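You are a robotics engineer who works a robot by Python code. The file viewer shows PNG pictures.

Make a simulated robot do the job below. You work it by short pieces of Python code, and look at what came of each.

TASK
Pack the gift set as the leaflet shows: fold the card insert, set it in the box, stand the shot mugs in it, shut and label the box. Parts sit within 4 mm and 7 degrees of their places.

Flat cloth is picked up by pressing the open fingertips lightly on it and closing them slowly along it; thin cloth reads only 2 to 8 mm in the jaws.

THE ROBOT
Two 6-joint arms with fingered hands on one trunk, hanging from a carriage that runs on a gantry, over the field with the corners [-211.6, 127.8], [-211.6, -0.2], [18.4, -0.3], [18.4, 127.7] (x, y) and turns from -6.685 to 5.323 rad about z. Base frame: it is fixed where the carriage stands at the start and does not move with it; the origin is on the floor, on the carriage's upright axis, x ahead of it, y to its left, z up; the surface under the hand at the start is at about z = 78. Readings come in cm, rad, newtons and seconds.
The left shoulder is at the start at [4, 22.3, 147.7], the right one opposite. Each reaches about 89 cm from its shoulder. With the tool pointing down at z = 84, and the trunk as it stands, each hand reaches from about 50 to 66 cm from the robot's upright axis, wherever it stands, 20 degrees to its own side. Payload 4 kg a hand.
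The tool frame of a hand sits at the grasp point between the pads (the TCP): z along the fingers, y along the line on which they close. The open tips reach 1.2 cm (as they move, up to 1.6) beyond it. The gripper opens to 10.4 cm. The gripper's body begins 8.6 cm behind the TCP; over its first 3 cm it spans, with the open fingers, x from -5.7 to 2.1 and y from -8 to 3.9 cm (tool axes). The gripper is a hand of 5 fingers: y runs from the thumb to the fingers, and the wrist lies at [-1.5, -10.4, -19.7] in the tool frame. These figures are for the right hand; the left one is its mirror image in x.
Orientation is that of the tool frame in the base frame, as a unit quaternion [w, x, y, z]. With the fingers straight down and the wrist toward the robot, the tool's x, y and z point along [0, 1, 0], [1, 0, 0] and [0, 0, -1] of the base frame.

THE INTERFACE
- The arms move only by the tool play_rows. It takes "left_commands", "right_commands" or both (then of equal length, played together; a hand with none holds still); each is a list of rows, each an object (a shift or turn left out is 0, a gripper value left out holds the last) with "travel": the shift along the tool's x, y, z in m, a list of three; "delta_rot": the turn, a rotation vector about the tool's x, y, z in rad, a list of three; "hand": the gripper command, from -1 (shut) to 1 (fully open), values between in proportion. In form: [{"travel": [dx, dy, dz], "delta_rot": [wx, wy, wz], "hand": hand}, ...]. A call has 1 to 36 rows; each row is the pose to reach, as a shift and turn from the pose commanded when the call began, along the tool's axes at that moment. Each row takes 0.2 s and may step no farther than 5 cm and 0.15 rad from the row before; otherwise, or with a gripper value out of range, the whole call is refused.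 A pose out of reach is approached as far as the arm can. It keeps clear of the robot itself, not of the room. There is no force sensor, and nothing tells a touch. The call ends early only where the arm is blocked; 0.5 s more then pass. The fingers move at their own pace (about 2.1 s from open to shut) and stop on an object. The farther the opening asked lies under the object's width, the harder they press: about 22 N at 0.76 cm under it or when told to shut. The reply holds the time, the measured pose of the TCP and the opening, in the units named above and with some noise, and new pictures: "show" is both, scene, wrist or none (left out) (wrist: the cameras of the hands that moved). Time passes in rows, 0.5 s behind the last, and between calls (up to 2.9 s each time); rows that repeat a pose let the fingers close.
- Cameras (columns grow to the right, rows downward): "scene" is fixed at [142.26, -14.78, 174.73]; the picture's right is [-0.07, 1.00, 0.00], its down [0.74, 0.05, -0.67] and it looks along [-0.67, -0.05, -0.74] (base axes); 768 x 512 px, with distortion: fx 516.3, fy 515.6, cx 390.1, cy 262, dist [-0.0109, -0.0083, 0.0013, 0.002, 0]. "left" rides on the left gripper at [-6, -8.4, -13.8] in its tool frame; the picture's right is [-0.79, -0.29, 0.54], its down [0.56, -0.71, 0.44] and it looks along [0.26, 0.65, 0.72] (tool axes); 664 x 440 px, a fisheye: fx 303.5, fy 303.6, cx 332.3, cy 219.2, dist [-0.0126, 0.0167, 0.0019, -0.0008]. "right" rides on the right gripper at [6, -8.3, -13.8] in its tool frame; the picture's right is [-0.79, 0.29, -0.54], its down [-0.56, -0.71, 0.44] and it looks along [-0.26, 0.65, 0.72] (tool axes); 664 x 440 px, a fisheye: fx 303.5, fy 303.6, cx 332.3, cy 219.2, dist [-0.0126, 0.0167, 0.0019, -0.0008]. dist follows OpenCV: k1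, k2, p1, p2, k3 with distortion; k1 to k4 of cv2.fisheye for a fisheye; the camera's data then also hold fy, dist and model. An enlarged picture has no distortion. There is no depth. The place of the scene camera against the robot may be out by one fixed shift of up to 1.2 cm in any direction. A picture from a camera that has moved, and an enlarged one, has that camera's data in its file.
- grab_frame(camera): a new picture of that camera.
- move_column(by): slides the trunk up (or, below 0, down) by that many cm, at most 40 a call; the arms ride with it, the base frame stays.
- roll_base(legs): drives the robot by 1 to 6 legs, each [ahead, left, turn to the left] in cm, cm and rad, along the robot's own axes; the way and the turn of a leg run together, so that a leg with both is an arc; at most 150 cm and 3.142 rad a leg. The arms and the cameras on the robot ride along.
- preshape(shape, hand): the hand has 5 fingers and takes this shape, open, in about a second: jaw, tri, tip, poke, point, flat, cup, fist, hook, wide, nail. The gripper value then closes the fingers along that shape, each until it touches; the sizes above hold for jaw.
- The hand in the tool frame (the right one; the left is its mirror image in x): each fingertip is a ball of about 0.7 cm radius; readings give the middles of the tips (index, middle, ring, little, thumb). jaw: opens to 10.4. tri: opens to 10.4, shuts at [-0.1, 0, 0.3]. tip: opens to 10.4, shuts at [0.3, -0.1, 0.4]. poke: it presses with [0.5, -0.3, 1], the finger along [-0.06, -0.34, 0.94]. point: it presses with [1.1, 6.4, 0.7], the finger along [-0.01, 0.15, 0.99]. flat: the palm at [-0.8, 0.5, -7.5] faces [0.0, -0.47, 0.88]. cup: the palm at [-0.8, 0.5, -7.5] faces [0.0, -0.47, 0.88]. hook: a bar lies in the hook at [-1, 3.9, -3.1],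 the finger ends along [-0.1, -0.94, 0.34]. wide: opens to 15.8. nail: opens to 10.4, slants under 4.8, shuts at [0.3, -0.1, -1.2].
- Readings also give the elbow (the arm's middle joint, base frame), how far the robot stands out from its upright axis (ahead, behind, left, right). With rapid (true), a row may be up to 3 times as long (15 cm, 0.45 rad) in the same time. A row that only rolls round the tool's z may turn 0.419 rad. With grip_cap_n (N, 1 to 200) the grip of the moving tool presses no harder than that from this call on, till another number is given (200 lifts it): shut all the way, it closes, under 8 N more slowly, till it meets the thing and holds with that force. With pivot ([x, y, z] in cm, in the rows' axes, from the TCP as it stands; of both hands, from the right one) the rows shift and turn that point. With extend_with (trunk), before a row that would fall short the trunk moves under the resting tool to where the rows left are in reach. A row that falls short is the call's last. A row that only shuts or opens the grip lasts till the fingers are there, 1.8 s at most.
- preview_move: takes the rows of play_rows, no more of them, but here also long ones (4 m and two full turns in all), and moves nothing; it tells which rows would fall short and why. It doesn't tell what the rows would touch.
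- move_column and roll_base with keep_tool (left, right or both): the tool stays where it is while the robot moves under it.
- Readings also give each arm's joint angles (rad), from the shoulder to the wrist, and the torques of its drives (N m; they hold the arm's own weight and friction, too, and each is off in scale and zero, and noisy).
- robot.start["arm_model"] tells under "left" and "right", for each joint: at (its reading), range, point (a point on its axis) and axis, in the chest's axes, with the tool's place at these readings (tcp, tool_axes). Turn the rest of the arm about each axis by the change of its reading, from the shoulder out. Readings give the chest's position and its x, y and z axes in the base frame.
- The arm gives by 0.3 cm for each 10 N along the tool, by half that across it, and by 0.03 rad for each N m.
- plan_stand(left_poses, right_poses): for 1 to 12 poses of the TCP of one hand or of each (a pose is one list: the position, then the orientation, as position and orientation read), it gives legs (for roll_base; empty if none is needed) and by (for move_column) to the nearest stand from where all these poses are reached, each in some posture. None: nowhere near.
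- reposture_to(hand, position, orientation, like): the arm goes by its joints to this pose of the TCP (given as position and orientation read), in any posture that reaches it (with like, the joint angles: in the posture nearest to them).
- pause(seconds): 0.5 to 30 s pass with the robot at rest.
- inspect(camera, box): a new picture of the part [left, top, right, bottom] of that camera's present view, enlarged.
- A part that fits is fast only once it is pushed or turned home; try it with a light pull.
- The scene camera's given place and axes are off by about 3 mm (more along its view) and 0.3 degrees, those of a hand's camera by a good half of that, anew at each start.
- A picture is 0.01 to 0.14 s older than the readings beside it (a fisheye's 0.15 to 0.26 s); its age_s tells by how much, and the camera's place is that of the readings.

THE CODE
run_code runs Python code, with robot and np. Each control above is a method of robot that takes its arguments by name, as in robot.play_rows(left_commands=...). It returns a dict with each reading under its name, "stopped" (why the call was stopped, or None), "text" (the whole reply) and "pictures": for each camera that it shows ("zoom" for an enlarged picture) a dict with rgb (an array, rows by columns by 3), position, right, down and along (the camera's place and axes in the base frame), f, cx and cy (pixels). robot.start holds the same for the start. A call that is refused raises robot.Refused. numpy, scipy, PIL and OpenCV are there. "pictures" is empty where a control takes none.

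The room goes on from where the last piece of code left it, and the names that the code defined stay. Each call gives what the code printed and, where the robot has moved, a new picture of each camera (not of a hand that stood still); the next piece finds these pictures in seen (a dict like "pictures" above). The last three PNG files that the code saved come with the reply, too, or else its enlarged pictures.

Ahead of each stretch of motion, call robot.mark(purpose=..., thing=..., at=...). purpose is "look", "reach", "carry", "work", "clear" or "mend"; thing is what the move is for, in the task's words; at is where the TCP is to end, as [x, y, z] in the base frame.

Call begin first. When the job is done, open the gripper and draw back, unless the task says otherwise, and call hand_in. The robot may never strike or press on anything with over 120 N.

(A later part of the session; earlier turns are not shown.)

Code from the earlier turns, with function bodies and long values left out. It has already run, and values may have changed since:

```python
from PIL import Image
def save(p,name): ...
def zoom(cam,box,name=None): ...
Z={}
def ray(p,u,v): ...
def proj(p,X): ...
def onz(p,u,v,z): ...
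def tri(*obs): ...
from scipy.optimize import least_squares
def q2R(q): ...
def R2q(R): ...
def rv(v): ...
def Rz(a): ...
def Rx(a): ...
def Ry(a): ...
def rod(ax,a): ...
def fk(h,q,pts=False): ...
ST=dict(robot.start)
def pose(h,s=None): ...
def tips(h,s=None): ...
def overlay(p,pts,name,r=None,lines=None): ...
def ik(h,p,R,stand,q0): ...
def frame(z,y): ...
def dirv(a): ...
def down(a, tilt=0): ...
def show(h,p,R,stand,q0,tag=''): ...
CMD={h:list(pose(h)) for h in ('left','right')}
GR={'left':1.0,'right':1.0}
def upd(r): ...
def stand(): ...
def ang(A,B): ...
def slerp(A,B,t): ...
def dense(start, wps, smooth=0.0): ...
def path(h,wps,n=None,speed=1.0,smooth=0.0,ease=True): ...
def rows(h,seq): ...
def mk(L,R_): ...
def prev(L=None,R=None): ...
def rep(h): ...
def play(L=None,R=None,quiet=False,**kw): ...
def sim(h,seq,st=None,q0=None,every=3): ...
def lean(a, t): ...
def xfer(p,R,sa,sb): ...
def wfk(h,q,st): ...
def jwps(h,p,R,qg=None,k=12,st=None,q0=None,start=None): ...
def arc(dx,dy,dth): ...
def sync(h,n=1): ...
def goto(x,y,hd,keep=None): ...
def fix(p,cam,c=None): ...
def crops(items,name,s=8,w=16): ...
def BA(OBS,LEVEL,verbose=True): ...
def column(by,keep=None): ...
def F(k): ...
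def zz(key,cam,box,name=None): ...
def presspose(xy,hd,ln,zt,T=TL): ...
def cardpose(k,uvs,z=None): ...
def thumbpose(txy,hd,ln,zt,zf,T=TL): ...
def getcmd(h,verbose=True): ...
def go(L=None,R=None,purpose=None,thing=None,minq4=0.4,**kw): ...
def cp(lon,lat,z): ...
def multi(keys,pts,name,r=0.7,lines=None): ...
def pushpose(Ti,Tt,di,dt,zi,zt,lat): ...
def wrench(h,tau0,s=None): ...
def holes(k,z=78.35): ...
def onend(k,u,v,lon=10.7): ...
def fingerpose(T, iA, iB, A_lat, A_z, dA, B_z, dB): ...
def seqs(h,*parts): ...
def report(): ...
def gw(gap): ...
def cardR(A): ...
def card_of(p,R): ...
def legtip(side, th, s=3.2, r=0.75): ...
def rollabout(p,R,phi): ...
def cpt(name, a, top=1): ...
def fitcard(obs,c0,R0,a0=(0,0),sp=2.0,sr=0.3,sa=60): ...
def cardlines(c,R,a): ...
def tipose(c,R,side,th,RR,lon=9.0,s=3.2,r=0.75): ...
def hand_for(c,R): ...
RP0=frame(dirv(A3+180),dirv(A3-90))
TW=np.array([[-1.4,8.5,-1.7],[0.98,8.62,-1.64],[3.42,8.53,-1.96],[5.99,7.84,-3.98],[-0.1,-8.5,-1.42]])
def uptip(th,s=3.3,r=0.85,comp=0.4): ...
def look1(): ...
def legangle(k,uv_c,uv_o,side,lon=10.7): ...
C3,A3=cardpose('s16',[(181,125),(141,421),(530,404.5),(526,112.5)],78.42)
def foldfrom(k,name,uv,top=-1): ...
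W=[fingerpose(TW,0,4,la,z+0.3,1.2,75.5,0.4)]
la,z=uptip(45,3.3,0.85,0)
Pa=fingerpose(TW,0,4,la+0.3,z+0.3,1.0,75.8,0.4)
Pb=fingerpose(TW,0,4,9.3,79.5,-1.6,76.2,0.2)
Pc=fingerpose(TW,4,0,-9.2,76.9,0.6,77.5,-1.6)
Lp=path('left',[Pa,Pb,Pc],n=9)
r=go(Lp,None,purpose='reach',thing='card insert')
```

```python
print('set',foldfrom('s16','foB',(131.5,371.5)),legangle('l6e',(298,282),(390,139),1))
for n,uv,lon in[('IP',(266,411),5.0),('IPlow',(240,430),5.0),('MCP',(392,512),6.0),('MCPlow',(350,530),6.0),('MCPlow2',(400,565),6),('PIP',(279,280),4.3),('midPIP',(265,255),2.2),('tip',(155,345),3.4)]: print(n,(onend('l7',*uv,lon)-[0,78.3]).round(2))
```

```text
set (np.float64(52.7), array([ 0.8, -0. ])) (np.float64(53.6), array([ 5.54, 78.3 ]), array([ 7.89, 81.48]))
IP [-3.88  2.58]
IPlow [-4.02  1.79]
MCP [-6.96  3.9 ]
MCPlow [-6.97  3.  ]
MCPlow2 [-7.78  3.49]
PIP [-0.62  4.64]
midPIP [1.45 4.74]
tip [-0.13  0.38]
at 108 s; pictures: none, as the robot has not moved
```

```python
pr,Rr_=CMD['right']
RH=down(3,5); Tp=np.array([0.55,0.15,0.37]); ph=cp(3.41,1.1,78.9)-RH@Tp
Rp=seqs('right',([(pr+[0.5,-0.1,2.3],Rr_),(pr+[0.6,-0.1,3.0],Rr_),(ph+[0,0,0.8],RH),(ph,RH)],dict(n=8,ease=False)),([(ph+[-1.1,0.25,-2.45],RH)],dict(n=4)))
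sim('right',Rp,every=2)
r=go(None,Rp,purpose='work',thing='card insert')
tR3=np.array([21.6,-4.0,0.07,7.6,-0.6,0.6,0.1])
if r: print(wrench('right',tR3),tips('right')[0],cp(3.41,1.1,79),ST['right_fingertips'][0]);zz('s16','scene',[240,290,400,430],'b.png');zz('l7','left',[340,160,560,380],'c.png')
```

```text
1 [ 84.9 -32.8  79.8] e0.0 [ 0.74 -0.31  1.08  0.1  -0.89 -0.39] elb [ 40. -22.  92.] wr [ 68. -35.  95.]
   3 [ 85.3 -32.7  79.9] e0.0 [ 0.82 -0.31  0.97  0.06 -0.94 -0.34] elb [ 41. -23.  94.] wr [ 70. -35.  96.]
   5 [ 85.7 -32.6  80. ] e0.0 [ 0.92 -0.31  0.82  0.02 -0.98 -0.29] elb [ 43. -23.  96.] wr [ 72. -35.  98.]
   7 [ 86.  -32.6  79.3] e0.0 [ 1.01 -0.31  0.65  0.01 -0.96 -0.26] elb [ 44. -24.  99.] wr [ 74. -35.  98.]
   9 [ 85.5 -32.5  78. ] e0.0 [ 0.97 -0.31  0.68  0.01 -0.96 -0.27] elb [ 44. -24.  98.] wr [ 73. -35.  97.]
   11 [ 84.9 -32.3  76.8] e0.0 [ 0.94 -0.31  0.71  0.   -0.95 -0.28] elb [ 43. -24.  97.] wr [ 73. -34.  96.]
right rows 12 worst 0.02 jump 0.09
right pos [ 86.29 -32.54  79.19] err [ 1.35 -0.2   2.38] rot err [ 0.007 -0.04  -0.003] gap 0.01 
   q [0.96, -0.309, 0.0, 0.721, 0.019, -0.956, -0.274] tau [-3.81, 0.65, 0.14, -6.31, -0.58, -4.05, -0.51] elb [43.48, -23.47, 97.28]
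[ -5.26  -0.61 -32.37  -0.16  -0.12   0.09] [ 86.04015407 -32.07039951  78.9115177 ] [ 86.19235714 -32.03035929  79.        ] [0.48, -0.26, 0.25]
at 111 s; pictures: scene, right, left, b.png, c.png
```

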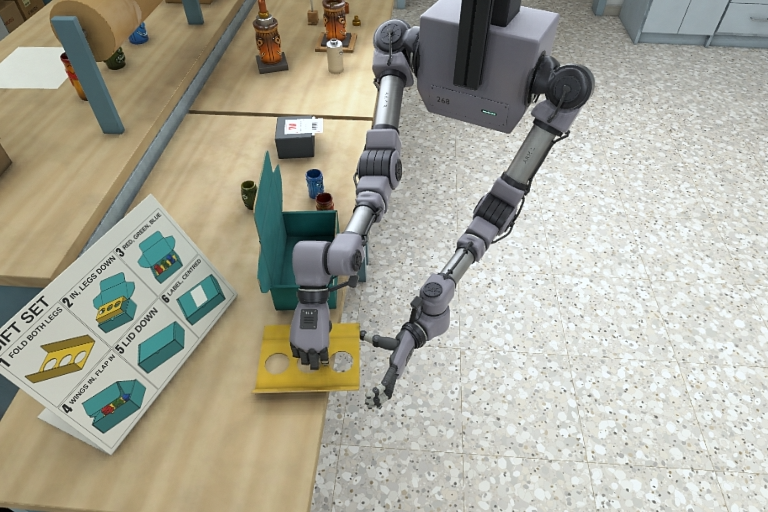

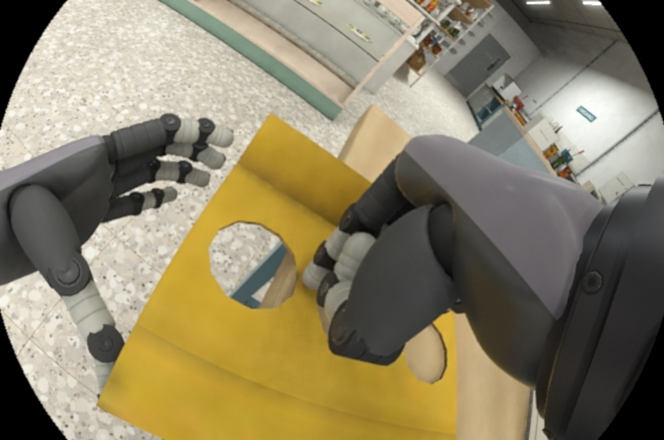

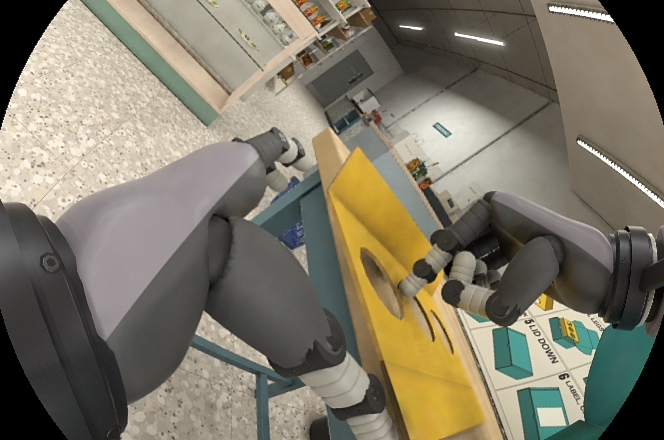

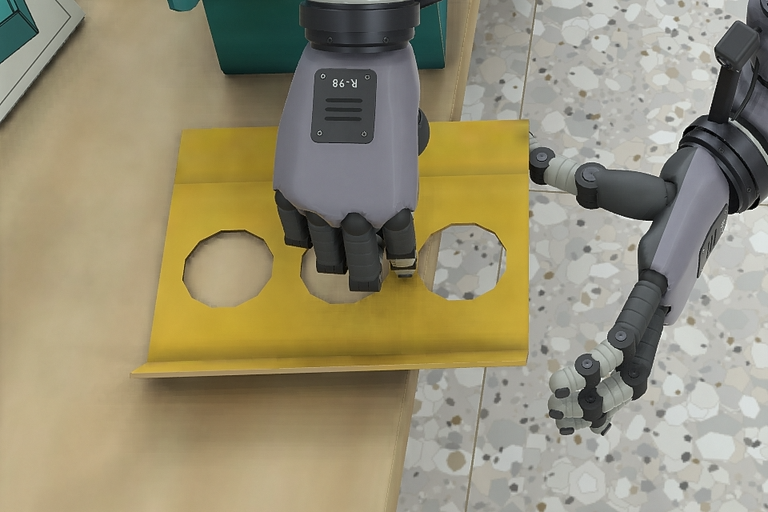

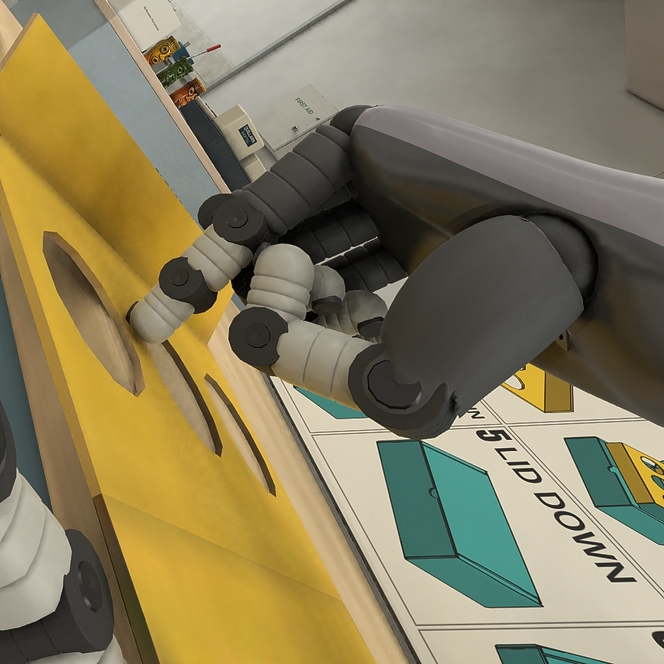

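```python
def flatfit(obs,a0=(0,-53),z=78.3):
    global C3,A3,RP0
    def f(x):
        c=np.array([x[0],x[1],z]);R=cardR(x[2]);r=[]
        for o in obs:
            k,n,u,v=o[:4]; top=o[4] if len(o)>4 else 1
            r+=list(proj(F(k),c+R@cpt(n,x[3:],top))-[u,v])
        return np.r_[r,(x[3:]-a0)/50]
    s=least_squares(f,np.r_[C3[:2],A3,a0]);x=s.x
    C3=np.array([x[0],x[1],z]);A3=x[2];RP0=frame(dirv(A3+180),dirv(A3-90))
    print('card',x.round(2),'res',np.abs(s.fun[:-2]).max().round(1));return x[3:]
flatfit([('s16','noB',182.5,129),('s16','noF',528.5,120),('s16','ncB',175,184),('s16','h-1',228,268),('s16','h1',463,261.5),('s16','foB',130,376,-1)])
W=[fingerpose(TW,4,0,-la,z,0.75,zi,-1.3) for la,z,zi in[(9.6,77.0,77.8),(9.6,79.7,80.2),(9.2,80.8,81.0),(8.3,81.4,81.3)]]
Lp=path('left',W,n=11);sim('left',Lp)
r=go(Lp,None,purpose='work',thing='card insert')
tL0=np.array([16.5,-4.8,-.43,7.3,.1,0,-.15]);tR1=tR3
def look2():
    report();zz('s16','scene',[240,290,400,430],'b.png');zz('r6','right',[30,200,270,440]);zz('l7','left',[330,220,550,440])
    Image.fromarray(np.hstack([Z['l7']['rgb'],Z['r6']['rgb']])).save('a.png')
if r: look2()
```

```text
card [ 86.02 -35.46  96.1   -0.63 -54.63] res 0.9
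   2 [ 84.  -26.2  77.2] e0.0 [ 0.39 -0.25  1.21  1.13 -0.23  0.25] elb [42.  5. 84.] wr [70. -9. 76.]
   5 [ 84.  -26.2  79. ] e0.0 [ 0.38 -0.28  1.26  0.89 -0.25  0.46] elb [41.  4. 84.] wr [70. -9. 78.]
   8 [ 84.8 -26.1  80.3] e0.0 [ 0.39 -0.29  1.27  0.73 -0.27  0.63] elb [41.  4. 84.] wr [70. -9. 79.]
   10 [ 85.3 -26.1  80.6] e0.0 [ 0.41 -0.29  1.26  0.71 -0.27  0.68] elb [42.  4. 85.] wr [71. -9. 80.]
left rows 11 worst 0.02 jump 0.09
PREVIEW left hand would fall short: row 5, 6, 7, 8, 9, 10, 11 (row 5: the arm would meet the robot's body; short by 0.8 cm and 0.0 rad; another posture of the arm reaches the last pose; with extend_with the robot looks for a place from which the rows are in reach)
left fingertips at the last pose, as now bent (base frame): [[93.5, -22.6, 81.5], [93.5, -22.7, 79.1], [93.1, -22.4, 76.7], [91.9, -20.6, 74.1], [76.9, -26.3, 81.3]]
at 111 s; pictures: scene
```

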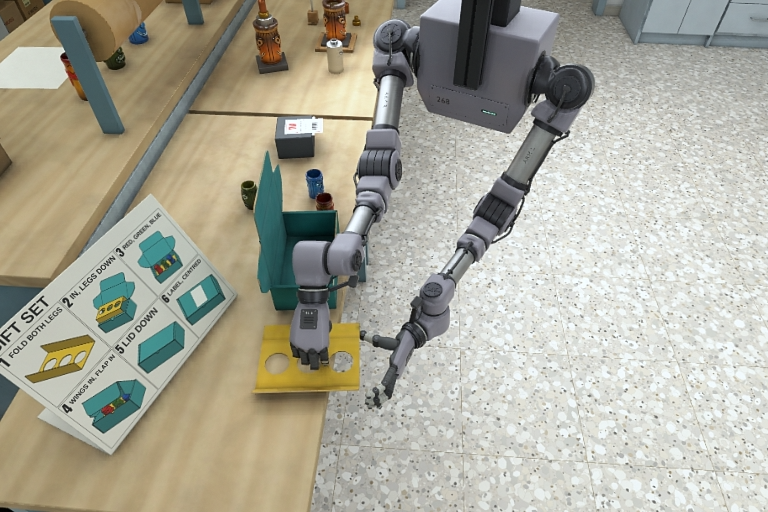

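```python
W=[fingerpose(TW,4,0,-la,z,0.75,zi,di) for la,z,zi,di in[(9.6,76.9,76.6,-0.9),(9.6,77.1,76.4,0.4),(9.6,79.7,76.4,0.6),(9.2,80.8,76.4,0.6),(8.3,81.4,76.4,0.6)]]
Lp=path('left',W,n=12);sim('left',Lp)
r=go(Lp,None,purpose='work',thing='card insert')
tL0=np.array([17.3,-4.2,-.43,7.3,.1,0,-.15]);tR1=tR3
if r: look2()
```

```text
2 [ 84.  -26.5  76. ] e0.0 [ 0.41 -0.24  1.17  1.09 -0.26  0.34] elb [43.  5. 84.] wr [70. -9. 75.]
   5 [ 83.9 -27.1  76.5] e0.0 [ 0.43 -0.24  1.16  0.97 -0.35  0.51] elb [43.  5. 84.] wr [71. -9. 77.]
   8 [ 83.8 -27.2  77.5] e0.0 [ 0.42 -0.27  1.21  0.71 -0.42  0.84] elb [42.  4. 85.] wr [71. -9. 79.]
   11 [ 84.7 -27.1  78.2] e0.0 [ 0.45 -0.27  1.2   0.61 -0.47  1.01] elb [43.  4. 85.] wr [72. -8. 80.]
left rows 12 worst 0.02 jump 0.14
PREVIEW left hand would fall short: row 10, 11 (row 10: the arm would meet the robot's body; short by 0.6 cm and 0.07 rad; another posture of the arm reaches the last pose; with extend_with the robot looks for a place from which the rows are in reach)
left fingertips at the last pose, as now bent (base frame): [[93.2, -24.6, 76.6], [92.4, -24.7, 74.3], [91.4, -24.4, 72.1], [89.7, -22.6, 69.9], [76.8, -26.3, 81.3]]
at 111 s; pictures: scene
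```

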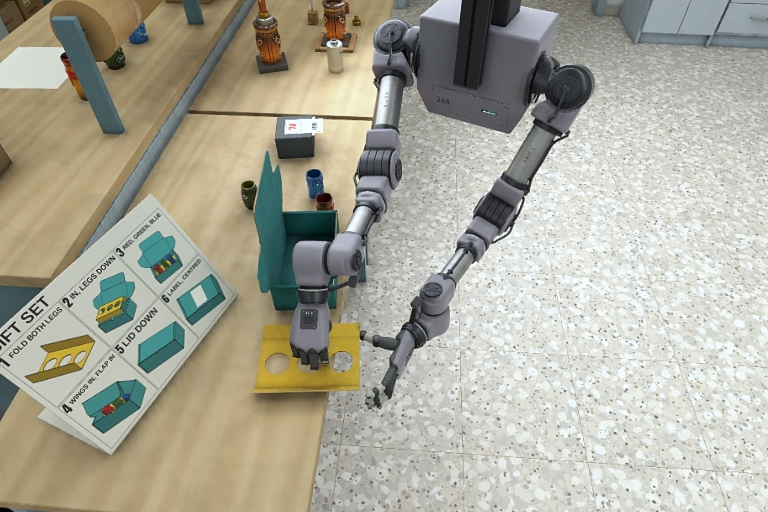

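```python
W=[fingerpose(TW,4,0,-la,z,0.7,zi,di) for la,z,zi,di in[(9.6,76.9,76.5,-0.7),(9.6,77.1,76.4,1.0),(9.6,79.7,76.4,1.7),(9.2,80.8,76.4,1.9),(8.3,81.4,76.4,1.7)]]
Lp=path('left',W,n=12);sim('left',Lp)
r=go(Lp,None,purpose='work',thing='card insert')
if r: look2()
```

```text
2 [ 84.  -26.6  76. ] e0.0 [ 0.41 -0.23  1.16  1.1  -0.28  0.33] elb [43.  5. 84.] wr [70. -9. 75.]
   5 [ 83.8 -27.4  76.4] e0.0 [ 0.45 -0.21  1.13  1.07 -0.39  0.42] elb [44.  5. 85.] wr [72. -8. 76.]
   8 [ 83.7 -27.7  77.5] e0.0 [ 0.46 -0.24  1.18  0.84 -0.49  0.74] elb [44.  4. 85.] wr [73. -8. 79.]
   11 [ 84.6 -27.6  78.2] e0.0 [ 0.48 -0.24  1.17  0.74 -0.53  0.91] elb [45.  4. 85.] wr [74. -8. 80.]
left rows 12 worst 0.01 jump 0.13
left pos [ 84.31 -27.49  77.86] err [-0.32  0.12 -0.36] rot err [-0.007 -0.052 -0.001] gap 15.49 
   q [0.48, -0.223, 0.0, 1.157, 0.838, -0.494, 0.787] tau [32.3, -2.42, -0.41, 14.94, 1.13, 3.77, 1.42] elb [44.27, 4.79, 85.36]
[18.87 -3.87 12.2  -0.32  0.72 -0.09] [ -9.29  -0.73 -43.99  -0.27  -0.15   0.17]
lat [ 7.82  7.08  6.28  5.   -8.91] lon [ 9.08  8.96  9.38 11.53 10.23] z [76.5  74.12 71.86 69.62 80.21] [[-1.46, 8.55, -1.66], [1.03, 8.62, -1.54], [3.43, 8.54, -1.95], [5.96, 7.87, -4.05], [0.33, -8.52, -1.45]] holder [ 86.06 -32.04  79.61] [0.48, -0.26, 0.25]
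at 114 s; pictures: scene, right, left, b.png, a.png
```

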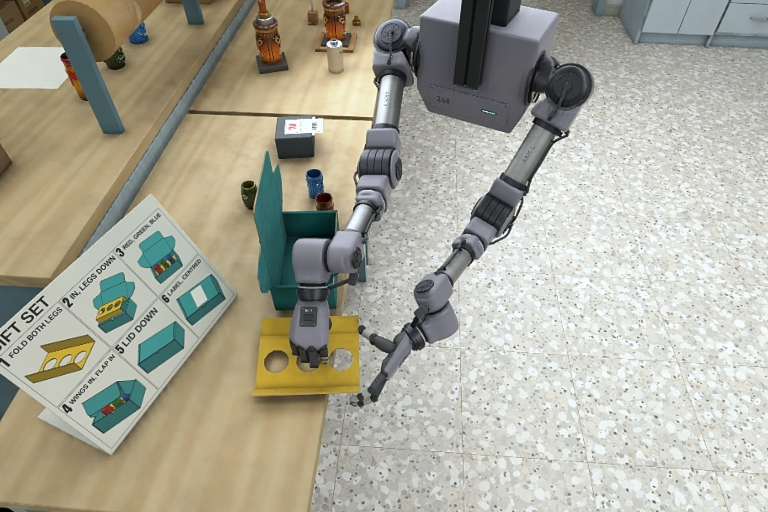

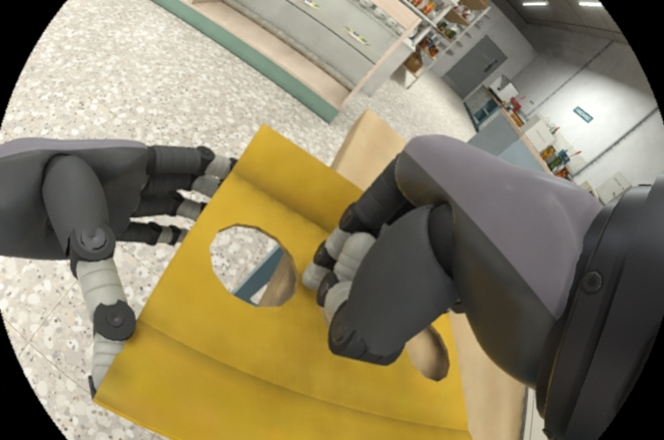

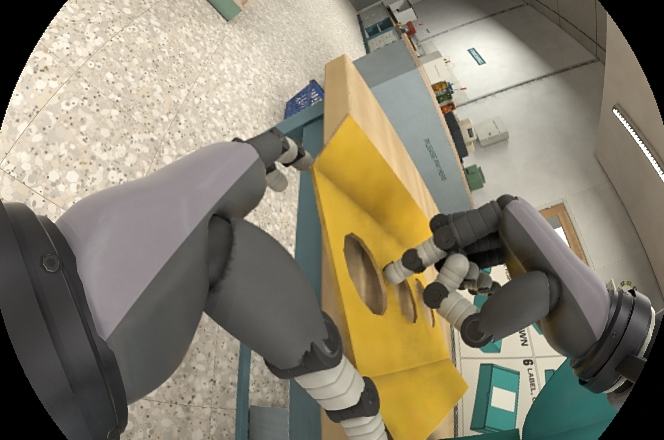

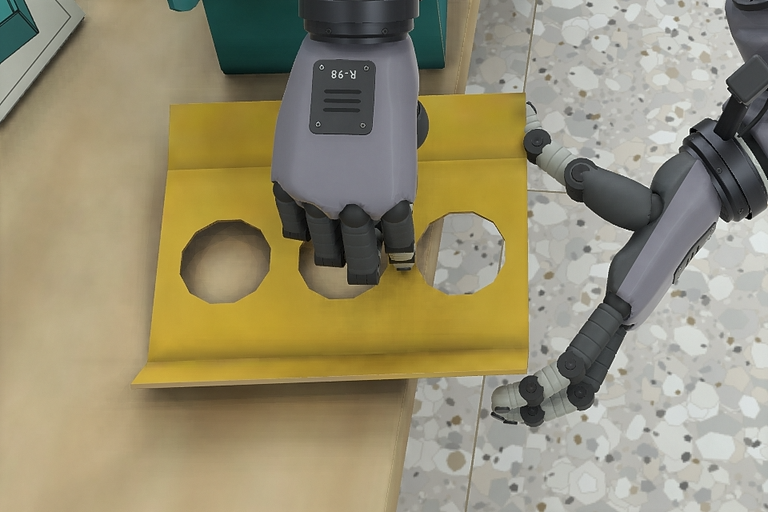

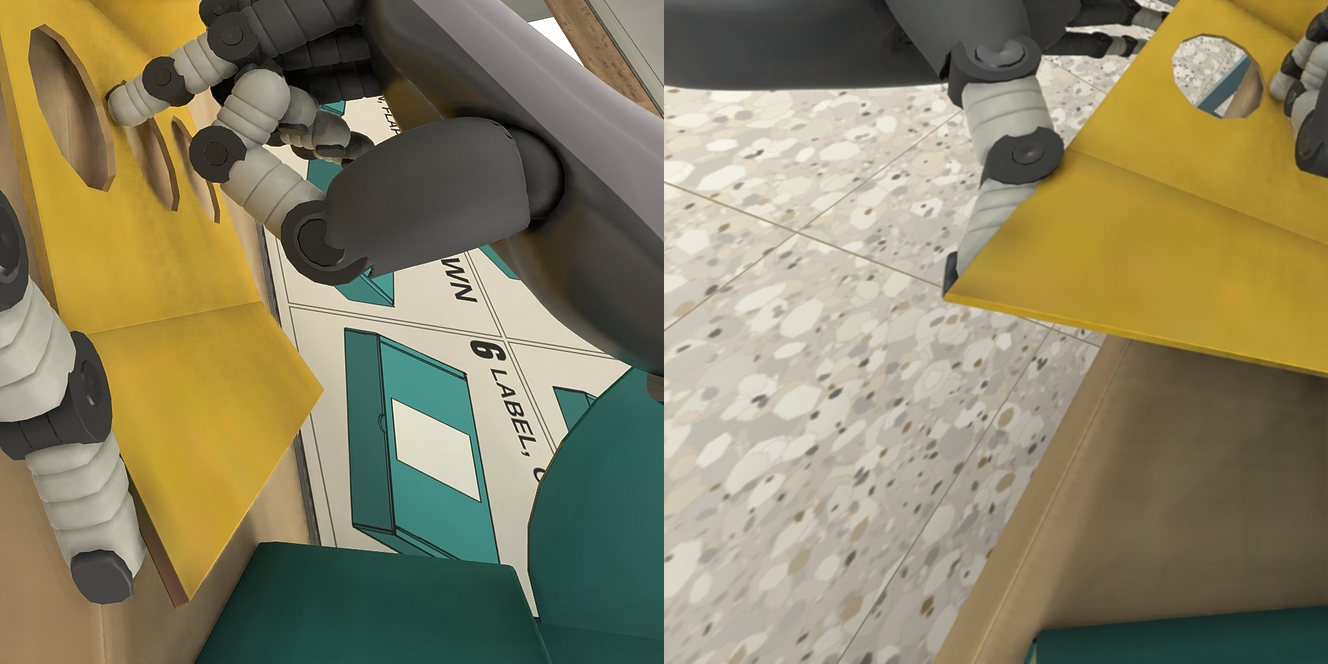

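```python
TI=np.array([-0.84,2.52,0.4]);g35=gw(3.6)
RU=frame(dirv(A3+180-14),[0,0,-1])
def ipose(la,z,d,R=None): 
    R=RU if R is None else R
    return (cp(10.7-d,la,z)-R@TI,R,g35)
Pa=fingerpose(TW,4,0,-9.4,76.9,0.7,76.3,1.7)
pa,Ra=Pa
Pq=ipose(-9.25,76.8,-2.5)
Lp=seqs('left',([(*Pa,1.0)],dict(n=4)),([(pa+dirv(A3)*5.0+[0.5,0,0.5],Ra,gw(11)),(cp(14.5,-5.5,79),slerp(Ra,RU,0.55),gw(4.5)),Pq],dict(smooth=0.6,n=14)))
q=sim('left',Lp)
old=CMD['left'];CMD['left']=list(Pq[:2]);GR['left']=g35
W=[ipose(-9.25,76.8,1.2)]+[ipose(-uptip(t,comp=0.5)[0],uptip(t,comp=0.5)[1],1.2) for t in(0,25,45,65,85,100,115)]
Lp2=path('left',W);CMD['left']=old;GR['left']=1.0
sim('left',Lp2,q0=q,every=1);prev(Lp+Lp2);
```

```text
2 [ 84.2 -27.7  76.4] e0.0 [ 0.49 -0.2   1.08  1.12 -0.42  0.41] elb [45.  5. 85.] wr [73. -8. 77.]
   5 [ 84.1 -25.1  76.1] e0.0 [ 0.44 -0.15  1.14  1.24 -0.44  0.28] elb [45.  7. 84.] wr [73. -6. 76.]
   8 [ 82.3 -22.3  77.3] e0.0 [ 0.35 -0.17  1.38  0.73 -0.66  0.96] elb [42.  8. 83.] wr [72. -3. 80.]
   11 [ 79.5 -21.7  78.7] e0.0 [ 0.36 -0.19  1.53  0.55 -1.07  1.47] elb [42.  7. 83.] wr [72. -2. 86.]
   14 [ 76.7 -22.3  79.2] e0.0 [ 0.43 -0.18  1.53  0.6  -1.41  1.82] elb [44.  7. 84.] wr [74. -2. 89.]
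   17 [ 74.6 -22.8  79.3] e0.0 [ 0.49 -0.16  1.48  0.72 -1.6   2.05] elb [46.  7. 85.] wr [76. -3. 90.]
left rows 18 worst 0.02 jump 0.31
   0 [ 74.8 -23.8  79.3] e0.0 [ 0.5  -0.18  1.45  0.7  -1.58  2.05] elb [46.  6. 85.] wr [76. -4. 90.]
   1 [ 75.  -25.9  79.3] e0.0 [ 0.54 -0.21  1.38  0.67 -1.55  2.04] elb [46.  4. 86.] wr [76. -6. 90.]
   2 [ 75.1 -26.5  81.5] e0.0 [ 0.56 -0.23  1.41  0.66 -1.58  2.07] elb [47.  4. 87.] wr [76. -7. 92.]
   3 [ 76.8 -26.3  83.7] e0.0 [ 0.62 -0.2   1.38  0.68 -1.6   2.1 ] elb [48.  4. 88.] wr [78. -7. 94.]
   4 [ 78.6 -26.1  84. ] e0.0 [ 0.67 -0.17  1.31  0.71 -1.59  2.09] elb [50.  4. 89.] wr [80. -6. 94.]
   5 [ 79.4 -26.   83.9] e0.0 [ 0.7  -0.16  1.27  0.73 -1.57  2.07] elb [51.  4. 90.] wr [81. -6. 94.]
left rows 6 worst 0.00 jump 0.07
every row is in reach
left fingertips at the last pose, as now bent (base frame): [[81.3, -24.5, 75.4], [78.9, -24.2, 75.3], [76.5, -23.5, 75.3], [74.2, -21.2, 76.0], [79.4, -24.5, 92.4]]
at 114 s; pictures: scene
```

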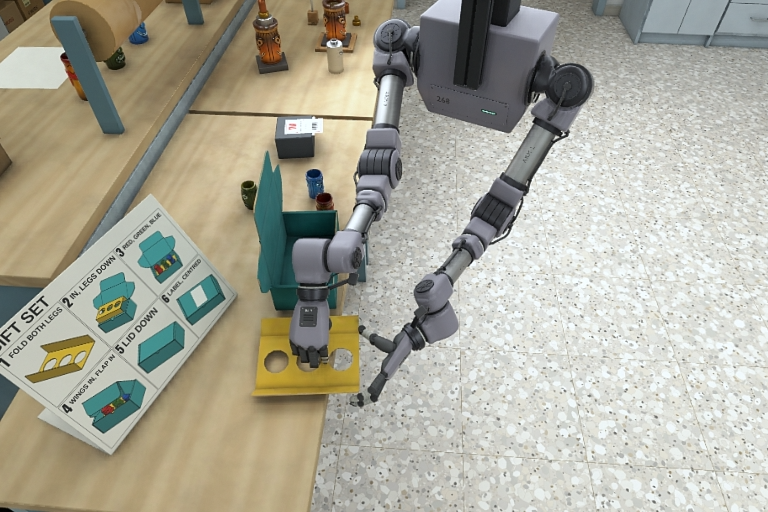

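```python
RU=frame(dirv(A3+180-11),[0,0,-1])
Pq=ipose(-9.25,76.8,-2.0)
Lp=seqs('left',([(*Pa,1.0)],dict(n=4)),([(pa+dirv(A3)*5.0+[0.5,0,0.5],Ra,gw(11)),(cp(14.5,-5.5,79),slerp(Ra,RU,0.55),g35),Pq,ipose(-9.25,76.8,1.2)],dict(smooth=0.6,n=17)))
r=go(Lp,None,purpose='reach',thing='card insert')
tL0=np.array(ST['left_joint torques'])
if r: report();zz('s16','scene',[240,290,400,430],'b.png')
```

```text
left pos [ 75.24 -26.52  79.33] err [0.23 0.01 0.01] rot err [ 0.004 -0.017 -0.008] gap 3.66 
   q [0.518, -0.237, 0.0, 1.401, 0.618, -1.511, 2.054] tau [16.88, -4.53, -0.46, 6.51, 0.31, 0.39, -0.1] elb [44.89, 4.09, 86.05]
[0. 0. 0. 0. 0. 0.] [  1.86  -0.78 -34.44  -0.16  -0.1    0.1 ]
lat [ -9.09 -10.8  -12.44 -14.3   -9.94] lon [ 9.48  9.87 10.64 12.22  9.78] z [76.89 76.79 76.75 76.64 81.8 ] [[-0.74, 2.45, 0.42], [1.02, 2.52, 0.38], [2.78, 2.53, -0.05], [4.92, 2.61, -1.23], [0.07, -2.47, 0.27]] holder [ 85.79 -32.13  79.02] [0.48, -0.26, 0.25]
at 119 s; pictures: scene, right, left, b.png
```

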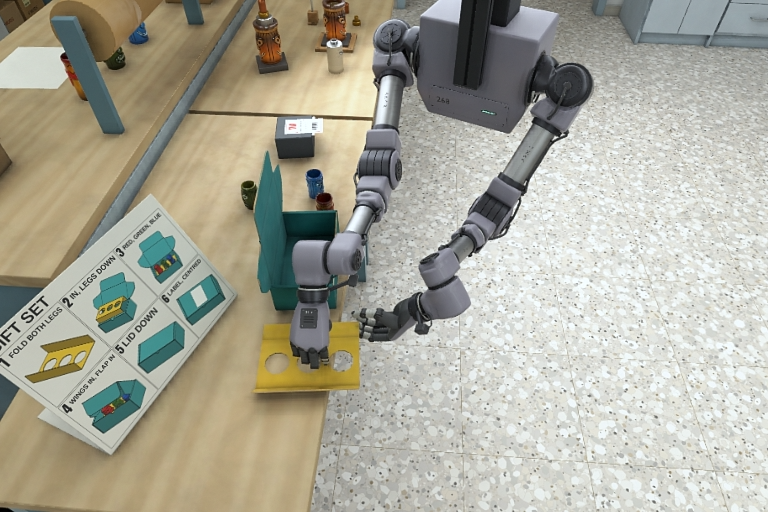

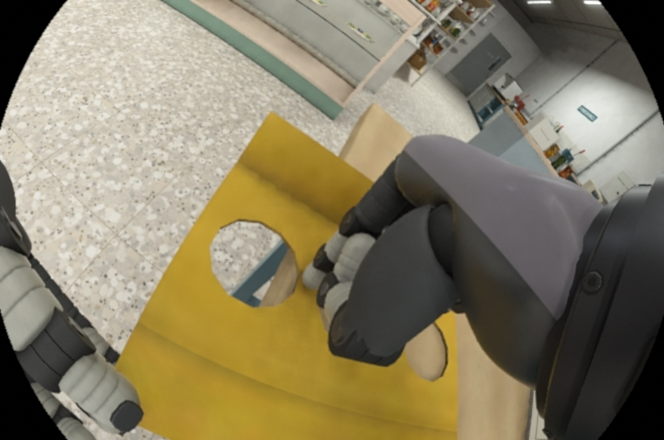

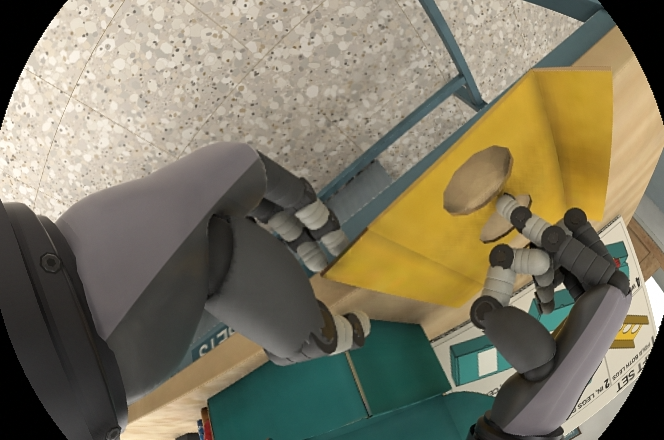

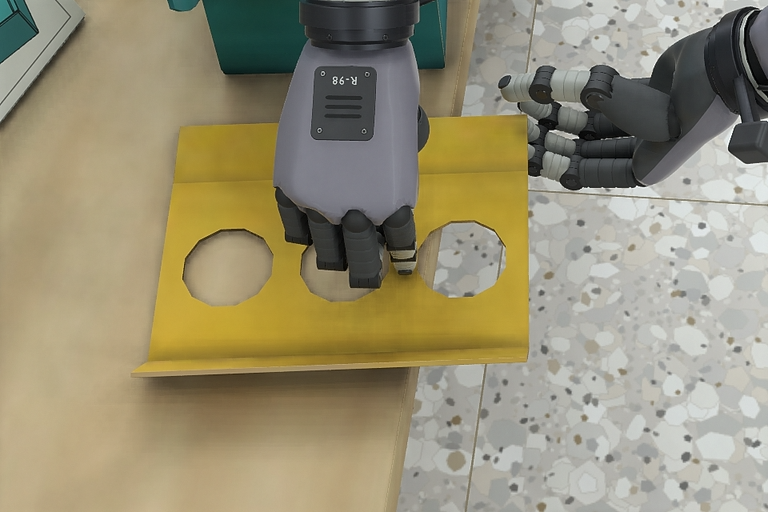

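```python
flatfit([('s16','noB',180,126),('s16','noF',527.5,114.5),('s16','ncB',173,183),('s16','h-1',227.5,267),('s16','h1',463,258.5),('s16','foB',131,376,-1)])
TI=np.array(ST['left_fingertips'][0])
def nearW(ths,comp=0.55,s=3.3):
    out=[]
    for t in ths:
        la,z=uptip(t,s,0.85,comp); out.append(ipose(-la-0.2,z,1.2))
    return out
Lp=path('left',[ipose(-9.5,77.0,1.2)]+nearW([5,25,40,55,70]),n=11);sim('left',Lp)
r=go(Lp,None,purpose='work',thing='card insert')
def look3():
    report();zz('s16','scene',[240,290,400,430],'b.png');zz('l7','left',[290,120,560,390],'a.png')
if r: look3()
```

```text
card [ 85.89 -35.5   96.57  -4.81 -53.92] res 1.0
   2 [ 74.7 -26.7  80.1] e0.0 [ 0.51 -0.25  1.44  0.61 -1.54  2.09] elb [45.  3. 86.] wr [75. -7. 91.]
   5 [ 75.  -26.6  82. ] e0.0 [ 0.53 -0.25  1.47  0.61 -1.57  2.12] elb [45.  3. 87.] wr [75. -7. 92.]
   8 [ 76.  -26.5  83.3] e0.0 [ 0.57 -0.24  1.45  0.63 -1.59  2.14] elb [47.  3. 87.] wr [76. -7. 94.]
   10 [ 76.6 -26.4  83.7] e0.0 [ 0.58 -0.23  1.44  0.64 -1.59  2.14] elb [47.  3. 87.] wr [77. -7. 94.]
left rows 11 worst 0.01 jump 0.02
left pos [ 76.2  -26.32  83.3 ] err [-0.37  0.13 -0.37] rot err [ 0.005 -0.004 -0.006] gap 3.54 
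   q [0.579, -0.227, 0.0, 1.436, 0.632, -1.588, 2.128] tau [24.33, -4.15, -0.41, 10.55, 0.54, 2.48, -0.17] elb [47.0, 3.65, 87.1]
[ 6.26 -0.15  8.85  0.04 -0.14 -0.11] [  2.39  -0.46 -36.33  -0.15  -0.07   0.09]
lat [ -8.01  -9.64 -11.27 -13.12  -8.65] lon [ 9.76 10.08 10.86 12.45  9.94] z [81.25 80.77 80.76 80.68 85.86] [[-0.64, 2.05, 0.35], [1.02, 2.52, 0.38], [2.78, 2.53, -0.05], [4.92, 2.61, -1.23], [0.01, -2.56, 0.28]] holder [ 85.99 -32.11  79.05] [0.51, 0.06, 0.3]
at 122 s; pictures: scene, left, b.png, a.png
```

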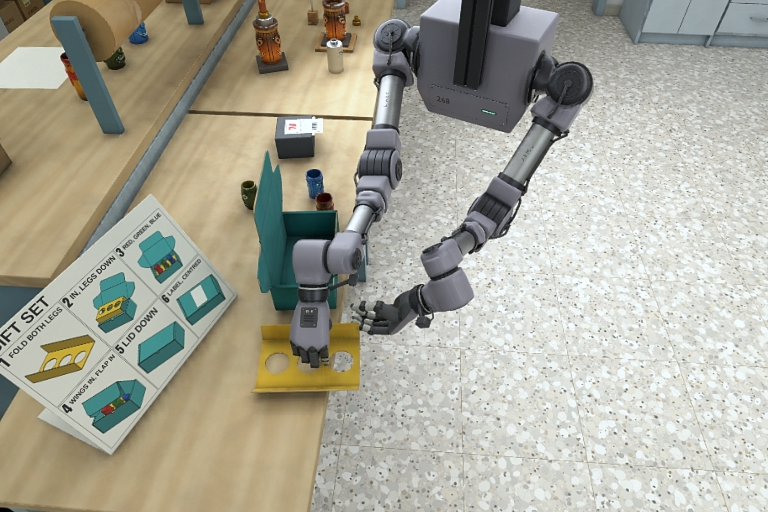

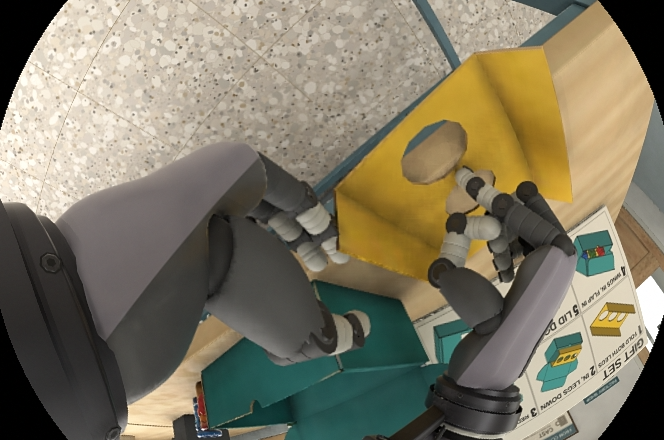

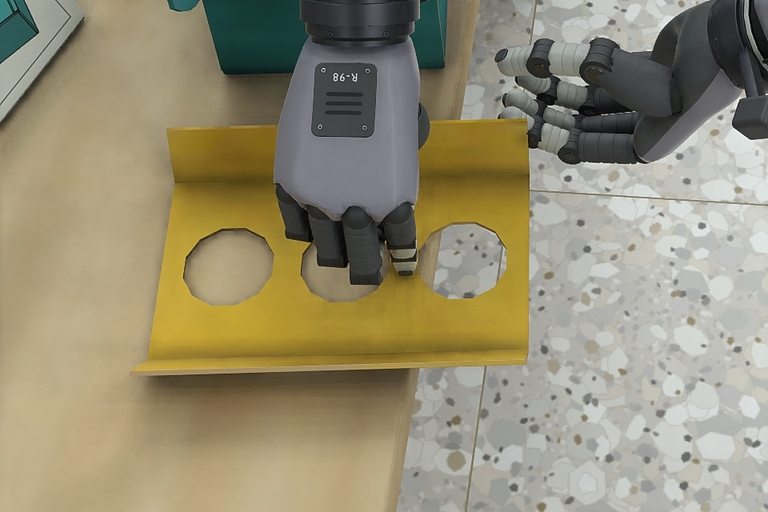

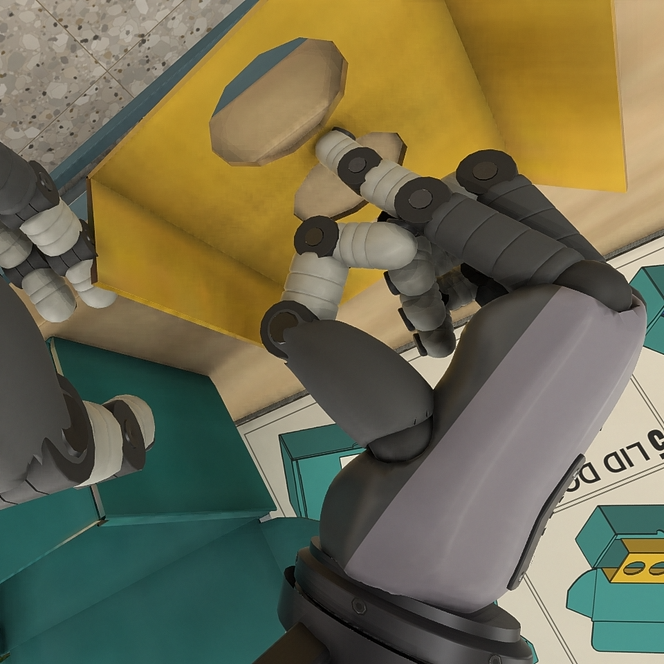

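```python
print(foldfrom('s16','noB',(167,128),1))
TI=np.array([-0.66,2.15,0.35])
Lp=path('left',nearW([85,100,112,122],comp=0.6,s=3.25),n=8);sim('left',Lp)
r=go(Lp,None,purpose='work',thing='card insert')
if r: look3()
```

```text
(np.float64(64.7), array([-1.1, -0.4]))
   2 [ 77.6 -26.4  83.6] e0.0 [ 0.62 -0.21  1.38  0.66 -1.57  2.13] elb [48.  4. 88.] wr [78. -7. 94.]
   5 [ 79.1 -26.2  83.5] e0.0 [ 0.65 -0.18  1.32  0.68 -1.54  2.11] elb [49.  4. 89.] wr [79. -6. 94.]
   7 [ 79.5 -26.2  83.3] e0.0 [ 0.67 -0.18  1.29  0.69 -1.53  2.1 ] elb [50.  4. 89.] wr [80. -6. 94.]
left rows 8 worst 0.01 jump 0.03
left pos [ 79.47 -26.15  83.57] err [-0.07  0.04  0.31] rot err [ 0.004 -0.007 -0.004] gap 3.54 
   q [0.661, -0.178, 0.0, 1.311, 0.681, -1.545, 2.103] tau [19.99, -1.53, -0.32, 5.7, -0.52, 1.75, -0.08] elb [49.7, 4.04, 88.66]
[ 9.24 -2.37 -1.94  0.03 -0.09 -0.35] [ -0.5    2.39 -34.94  -0.18  -0.04   0.1 ]
lat [-4.63 -6.36 -8.   -9.85 -5.37] lon [ 9.44  9.87 10.64 12.23  9.73] z [81.19 81.04 81.02 80.93 85.99] [[-0.76, 2.38, 0.45], [1.02, 2.52, 0.38], [2.78, 2.53, -0.05], [4.92, 2.61, -1.23], [-0.01, -2.42, 0.29]] holder [ 86.42 -32.03  78.85] [0.61, 0.35, 0.45]
at 125 s; pictures: scene, left, b.png, a.png
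```

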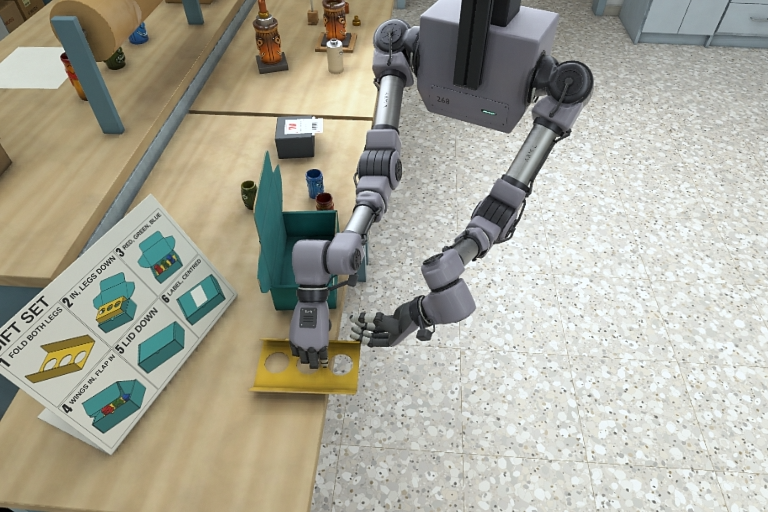

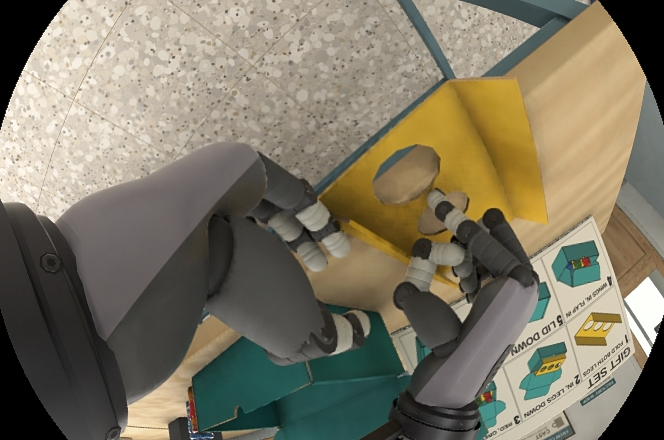

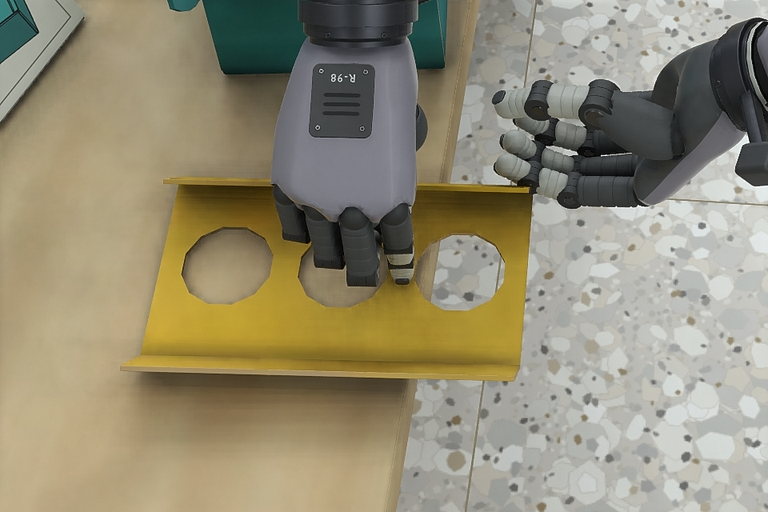

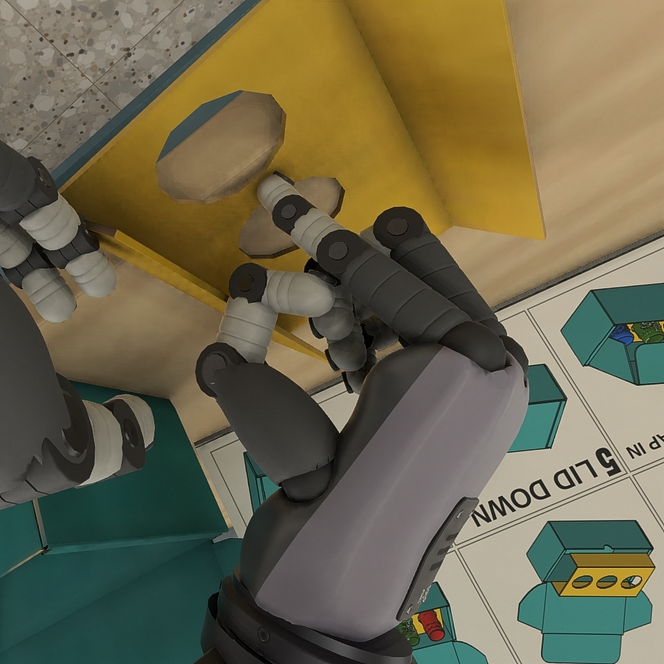

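```python
fa=flatfit([('s16','noB',163.5,182,1),('s16','ncF',532,194),('s16','h-1',227,265),('s16','h1',460.5,272),('s16','foB',120,370,-1),('s16','foF',515,381,-1),('l7','foF',546,239,1) ][:6],a0=(-110,-54))
print(legangle('l7',(60,190),(115,236),-1))
overlay(F('l7'),[], 'a.png',lines=cardlines(np.r_[C3[:2],78.3],cardR(A3),fa))
```

```text
card [  86.42  -35.5    92.21 -123.37  -55.35] res 4.7
(np.float64(109.3), array([-4.92, 78.4 ]), array([-3.77, 81.68]))
at 125 s; pictures: a.png
```

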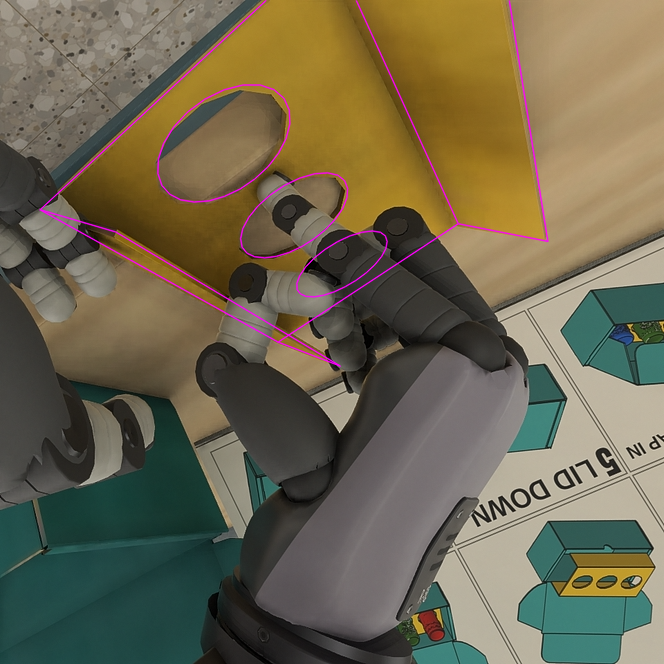

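```python
import inspect as _i
report()
print(C3,A3)
```

```text
[ 9.24 -2.37 -1.94  0.03 -0.09 -0.35] [ -0.5    2.39 -34.94  -0.18  -0.04   0.1 ]
lat [ -5.87  -7.62  -9.32 -11.29  -6.63] lon [ 9.08  9.38 10.03 11.47  9.32] z [81.19 81.04 81.02 80.93 85.99] [[-0.76, 2.38, 0.45], [1.02, 2.52, 0.38], [2.78, 2.53, -0.05], [4.92, 2.61, -1.23], [-0.01, -2.42, 0.29]] holder [ 86.42 -32.03  78.85] [0.61, 0.35, 0.45]
[ 86.41832284 -35.50315715  78.3       ] 92.20797011535883
at 125 s; pictures: none, as the robot has not moved
```

```python
zz('s20','scene',[240,290,400,430],'s20.png')
zz('l20','left',[0,0,664,440],'l20.png')
zz('r20','right',[0,0,664,440],'r20.png')
rep('left');rep('right')
print(ST['left_joint angles'],ST['right_joint angles'])
print(RU, TI, g35)
```

```text
left pos [ 79.47 -26.15  83.57] err [-0.07  0.04  0.31] rot err [ 0.004 -0.007 -0.004] gap 3.54 
   q [0.661, -0.178, 0.0, 1.311, 0.681, -1.545, 2.103] tau [19.99, -1.53, -0.32, 5.7, -0.52, 1.75, -0.08] elb [49.7, 4.04, 88.66]
right pos [ 86.05 -32.66  79.25] err [ 1.11 -0.32  2.44] rot err [ 0.006 -0.041 -0.003] gap 0.01 
   q [0.953, -0.307, 0.0, 0.738, 0.021, -0.96, -0.278] tau [-3.93, -2.16, 0.1, -7.47, 0.19, -3.77, -0.41] elb [42.98, -23.8, 97.28]
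[0.661, -0.178, 0.0, 1.311, 0.681, -1.545, 2.103] [0.953, -0.307, 0.0, 0.738, 0.021, -0.96, -0.278]
[[-0.99634221  0.         -0.08545286]
 [ 0.08545286  0.         -0.99634221]
 [ 0.         -1.          0.        ]] [-0.66  2.15  0.35] -0.5443037974683544
at 125 s; pictures: s20.png, l20.png, r20.png
```

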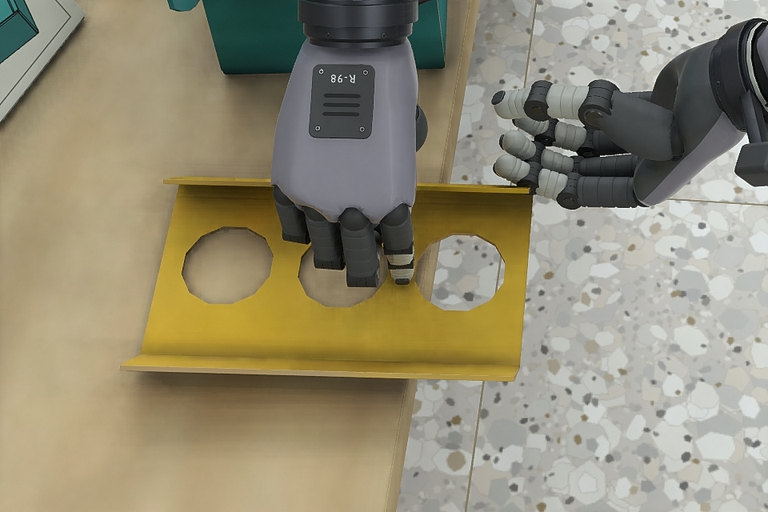

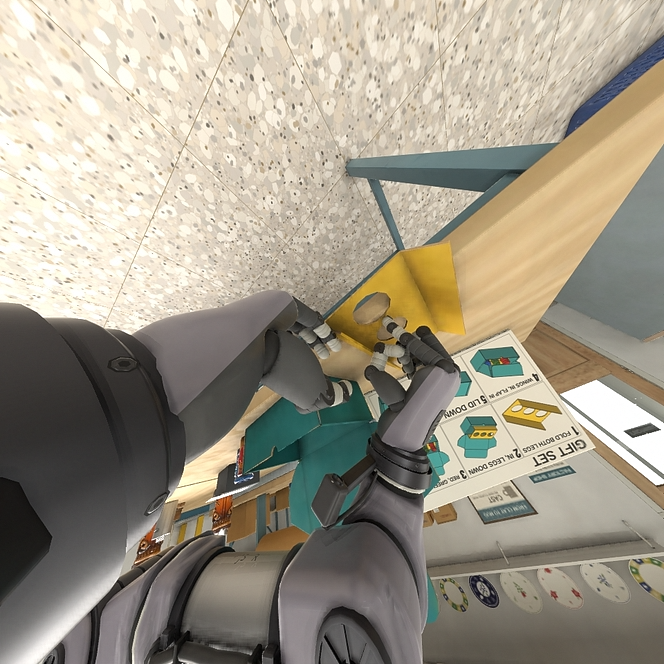

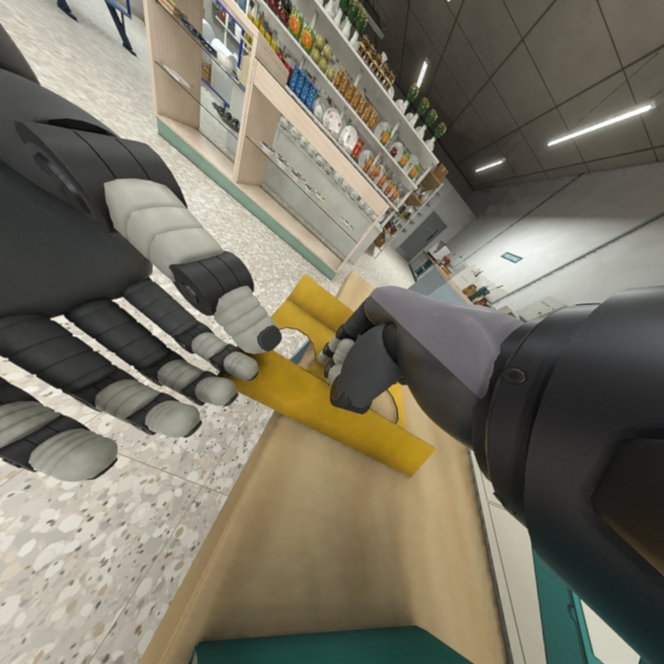

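```python
print(CMD['left'][0], GR)
W=nearW([105,85,65,45])
la,z=uptip(45,3.3,0.85,0.0)
W.append(ipose(-la-0.5,z,-3.5))
L=path('left',W,n=10,smooth=0.3)
for p,R,g in L: print(p.round(2),end=' ')
r=go(L,None,purpose='clear',thing='card insert near leg')
report()
zz('s21','scene',[240,290,400,430],'s21.png')
zz('l21','left',[300,130,520,300],'l21.png')
zz('r21','right',[200,170,440,370],'r21.png')
```

```text
[ 79.54307136 -26.19078057  83.25863613] {'left': -0.5443037974683544, 'right': 1.0}
[ 79.68 -26.01  83.44] [ 79.2  -25.92  83.54] [ 78.37 -25.88  83.44] [ 77.45 -25.87  83.02] [ 76.82 -25.49  82.61] [ 76.48 -24.65  82.38] [ 76.27 -23.56  82.29] [ 76.07 -22.47  82.2 ] [ 75.92 -21.65  82.13] [ 75.85 -21.27  82.1 ] left pos [ 76.09 -21.2   82.07] err [ 0.24  0.07 -0.03] rot err [ 0.004 -0.017 -0.005] gap 3.69 
   q [0.483, -0.129, 0.0, 1.571, 0.726, -1.627, 2.126] tau [16.13, -2.82, -0.42, 6.42, 0.29, 0.46, -0.11] elb [46.22, 7.73, 84.96]
[ 0.54  2.23 -0.59 -0.21 -0.01 -0.03] [ -1.67   0.99 -33.25  -0.15  -0.09   0.11]
lat [ -9.04 -10.79 -12.48 -14.44  -9.84] lon [14.25 14.45 15.11 16.55 14.39] z [79.57 79.53 79.49 79.38 84.49] [[-0.74, 2.51, 0.36], [1.02, 2.52, 0.38], [2.78, 2.53, -0.05], [4.92, 2.61, -1.23], [-0.01, -2.42, 0.29]] holder [ 86.47 -32.06  78.94] [0.6, 0.17, 0.34]
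at 128 s; pictures: scene, left, s21.png, l21.png, r21.png
```

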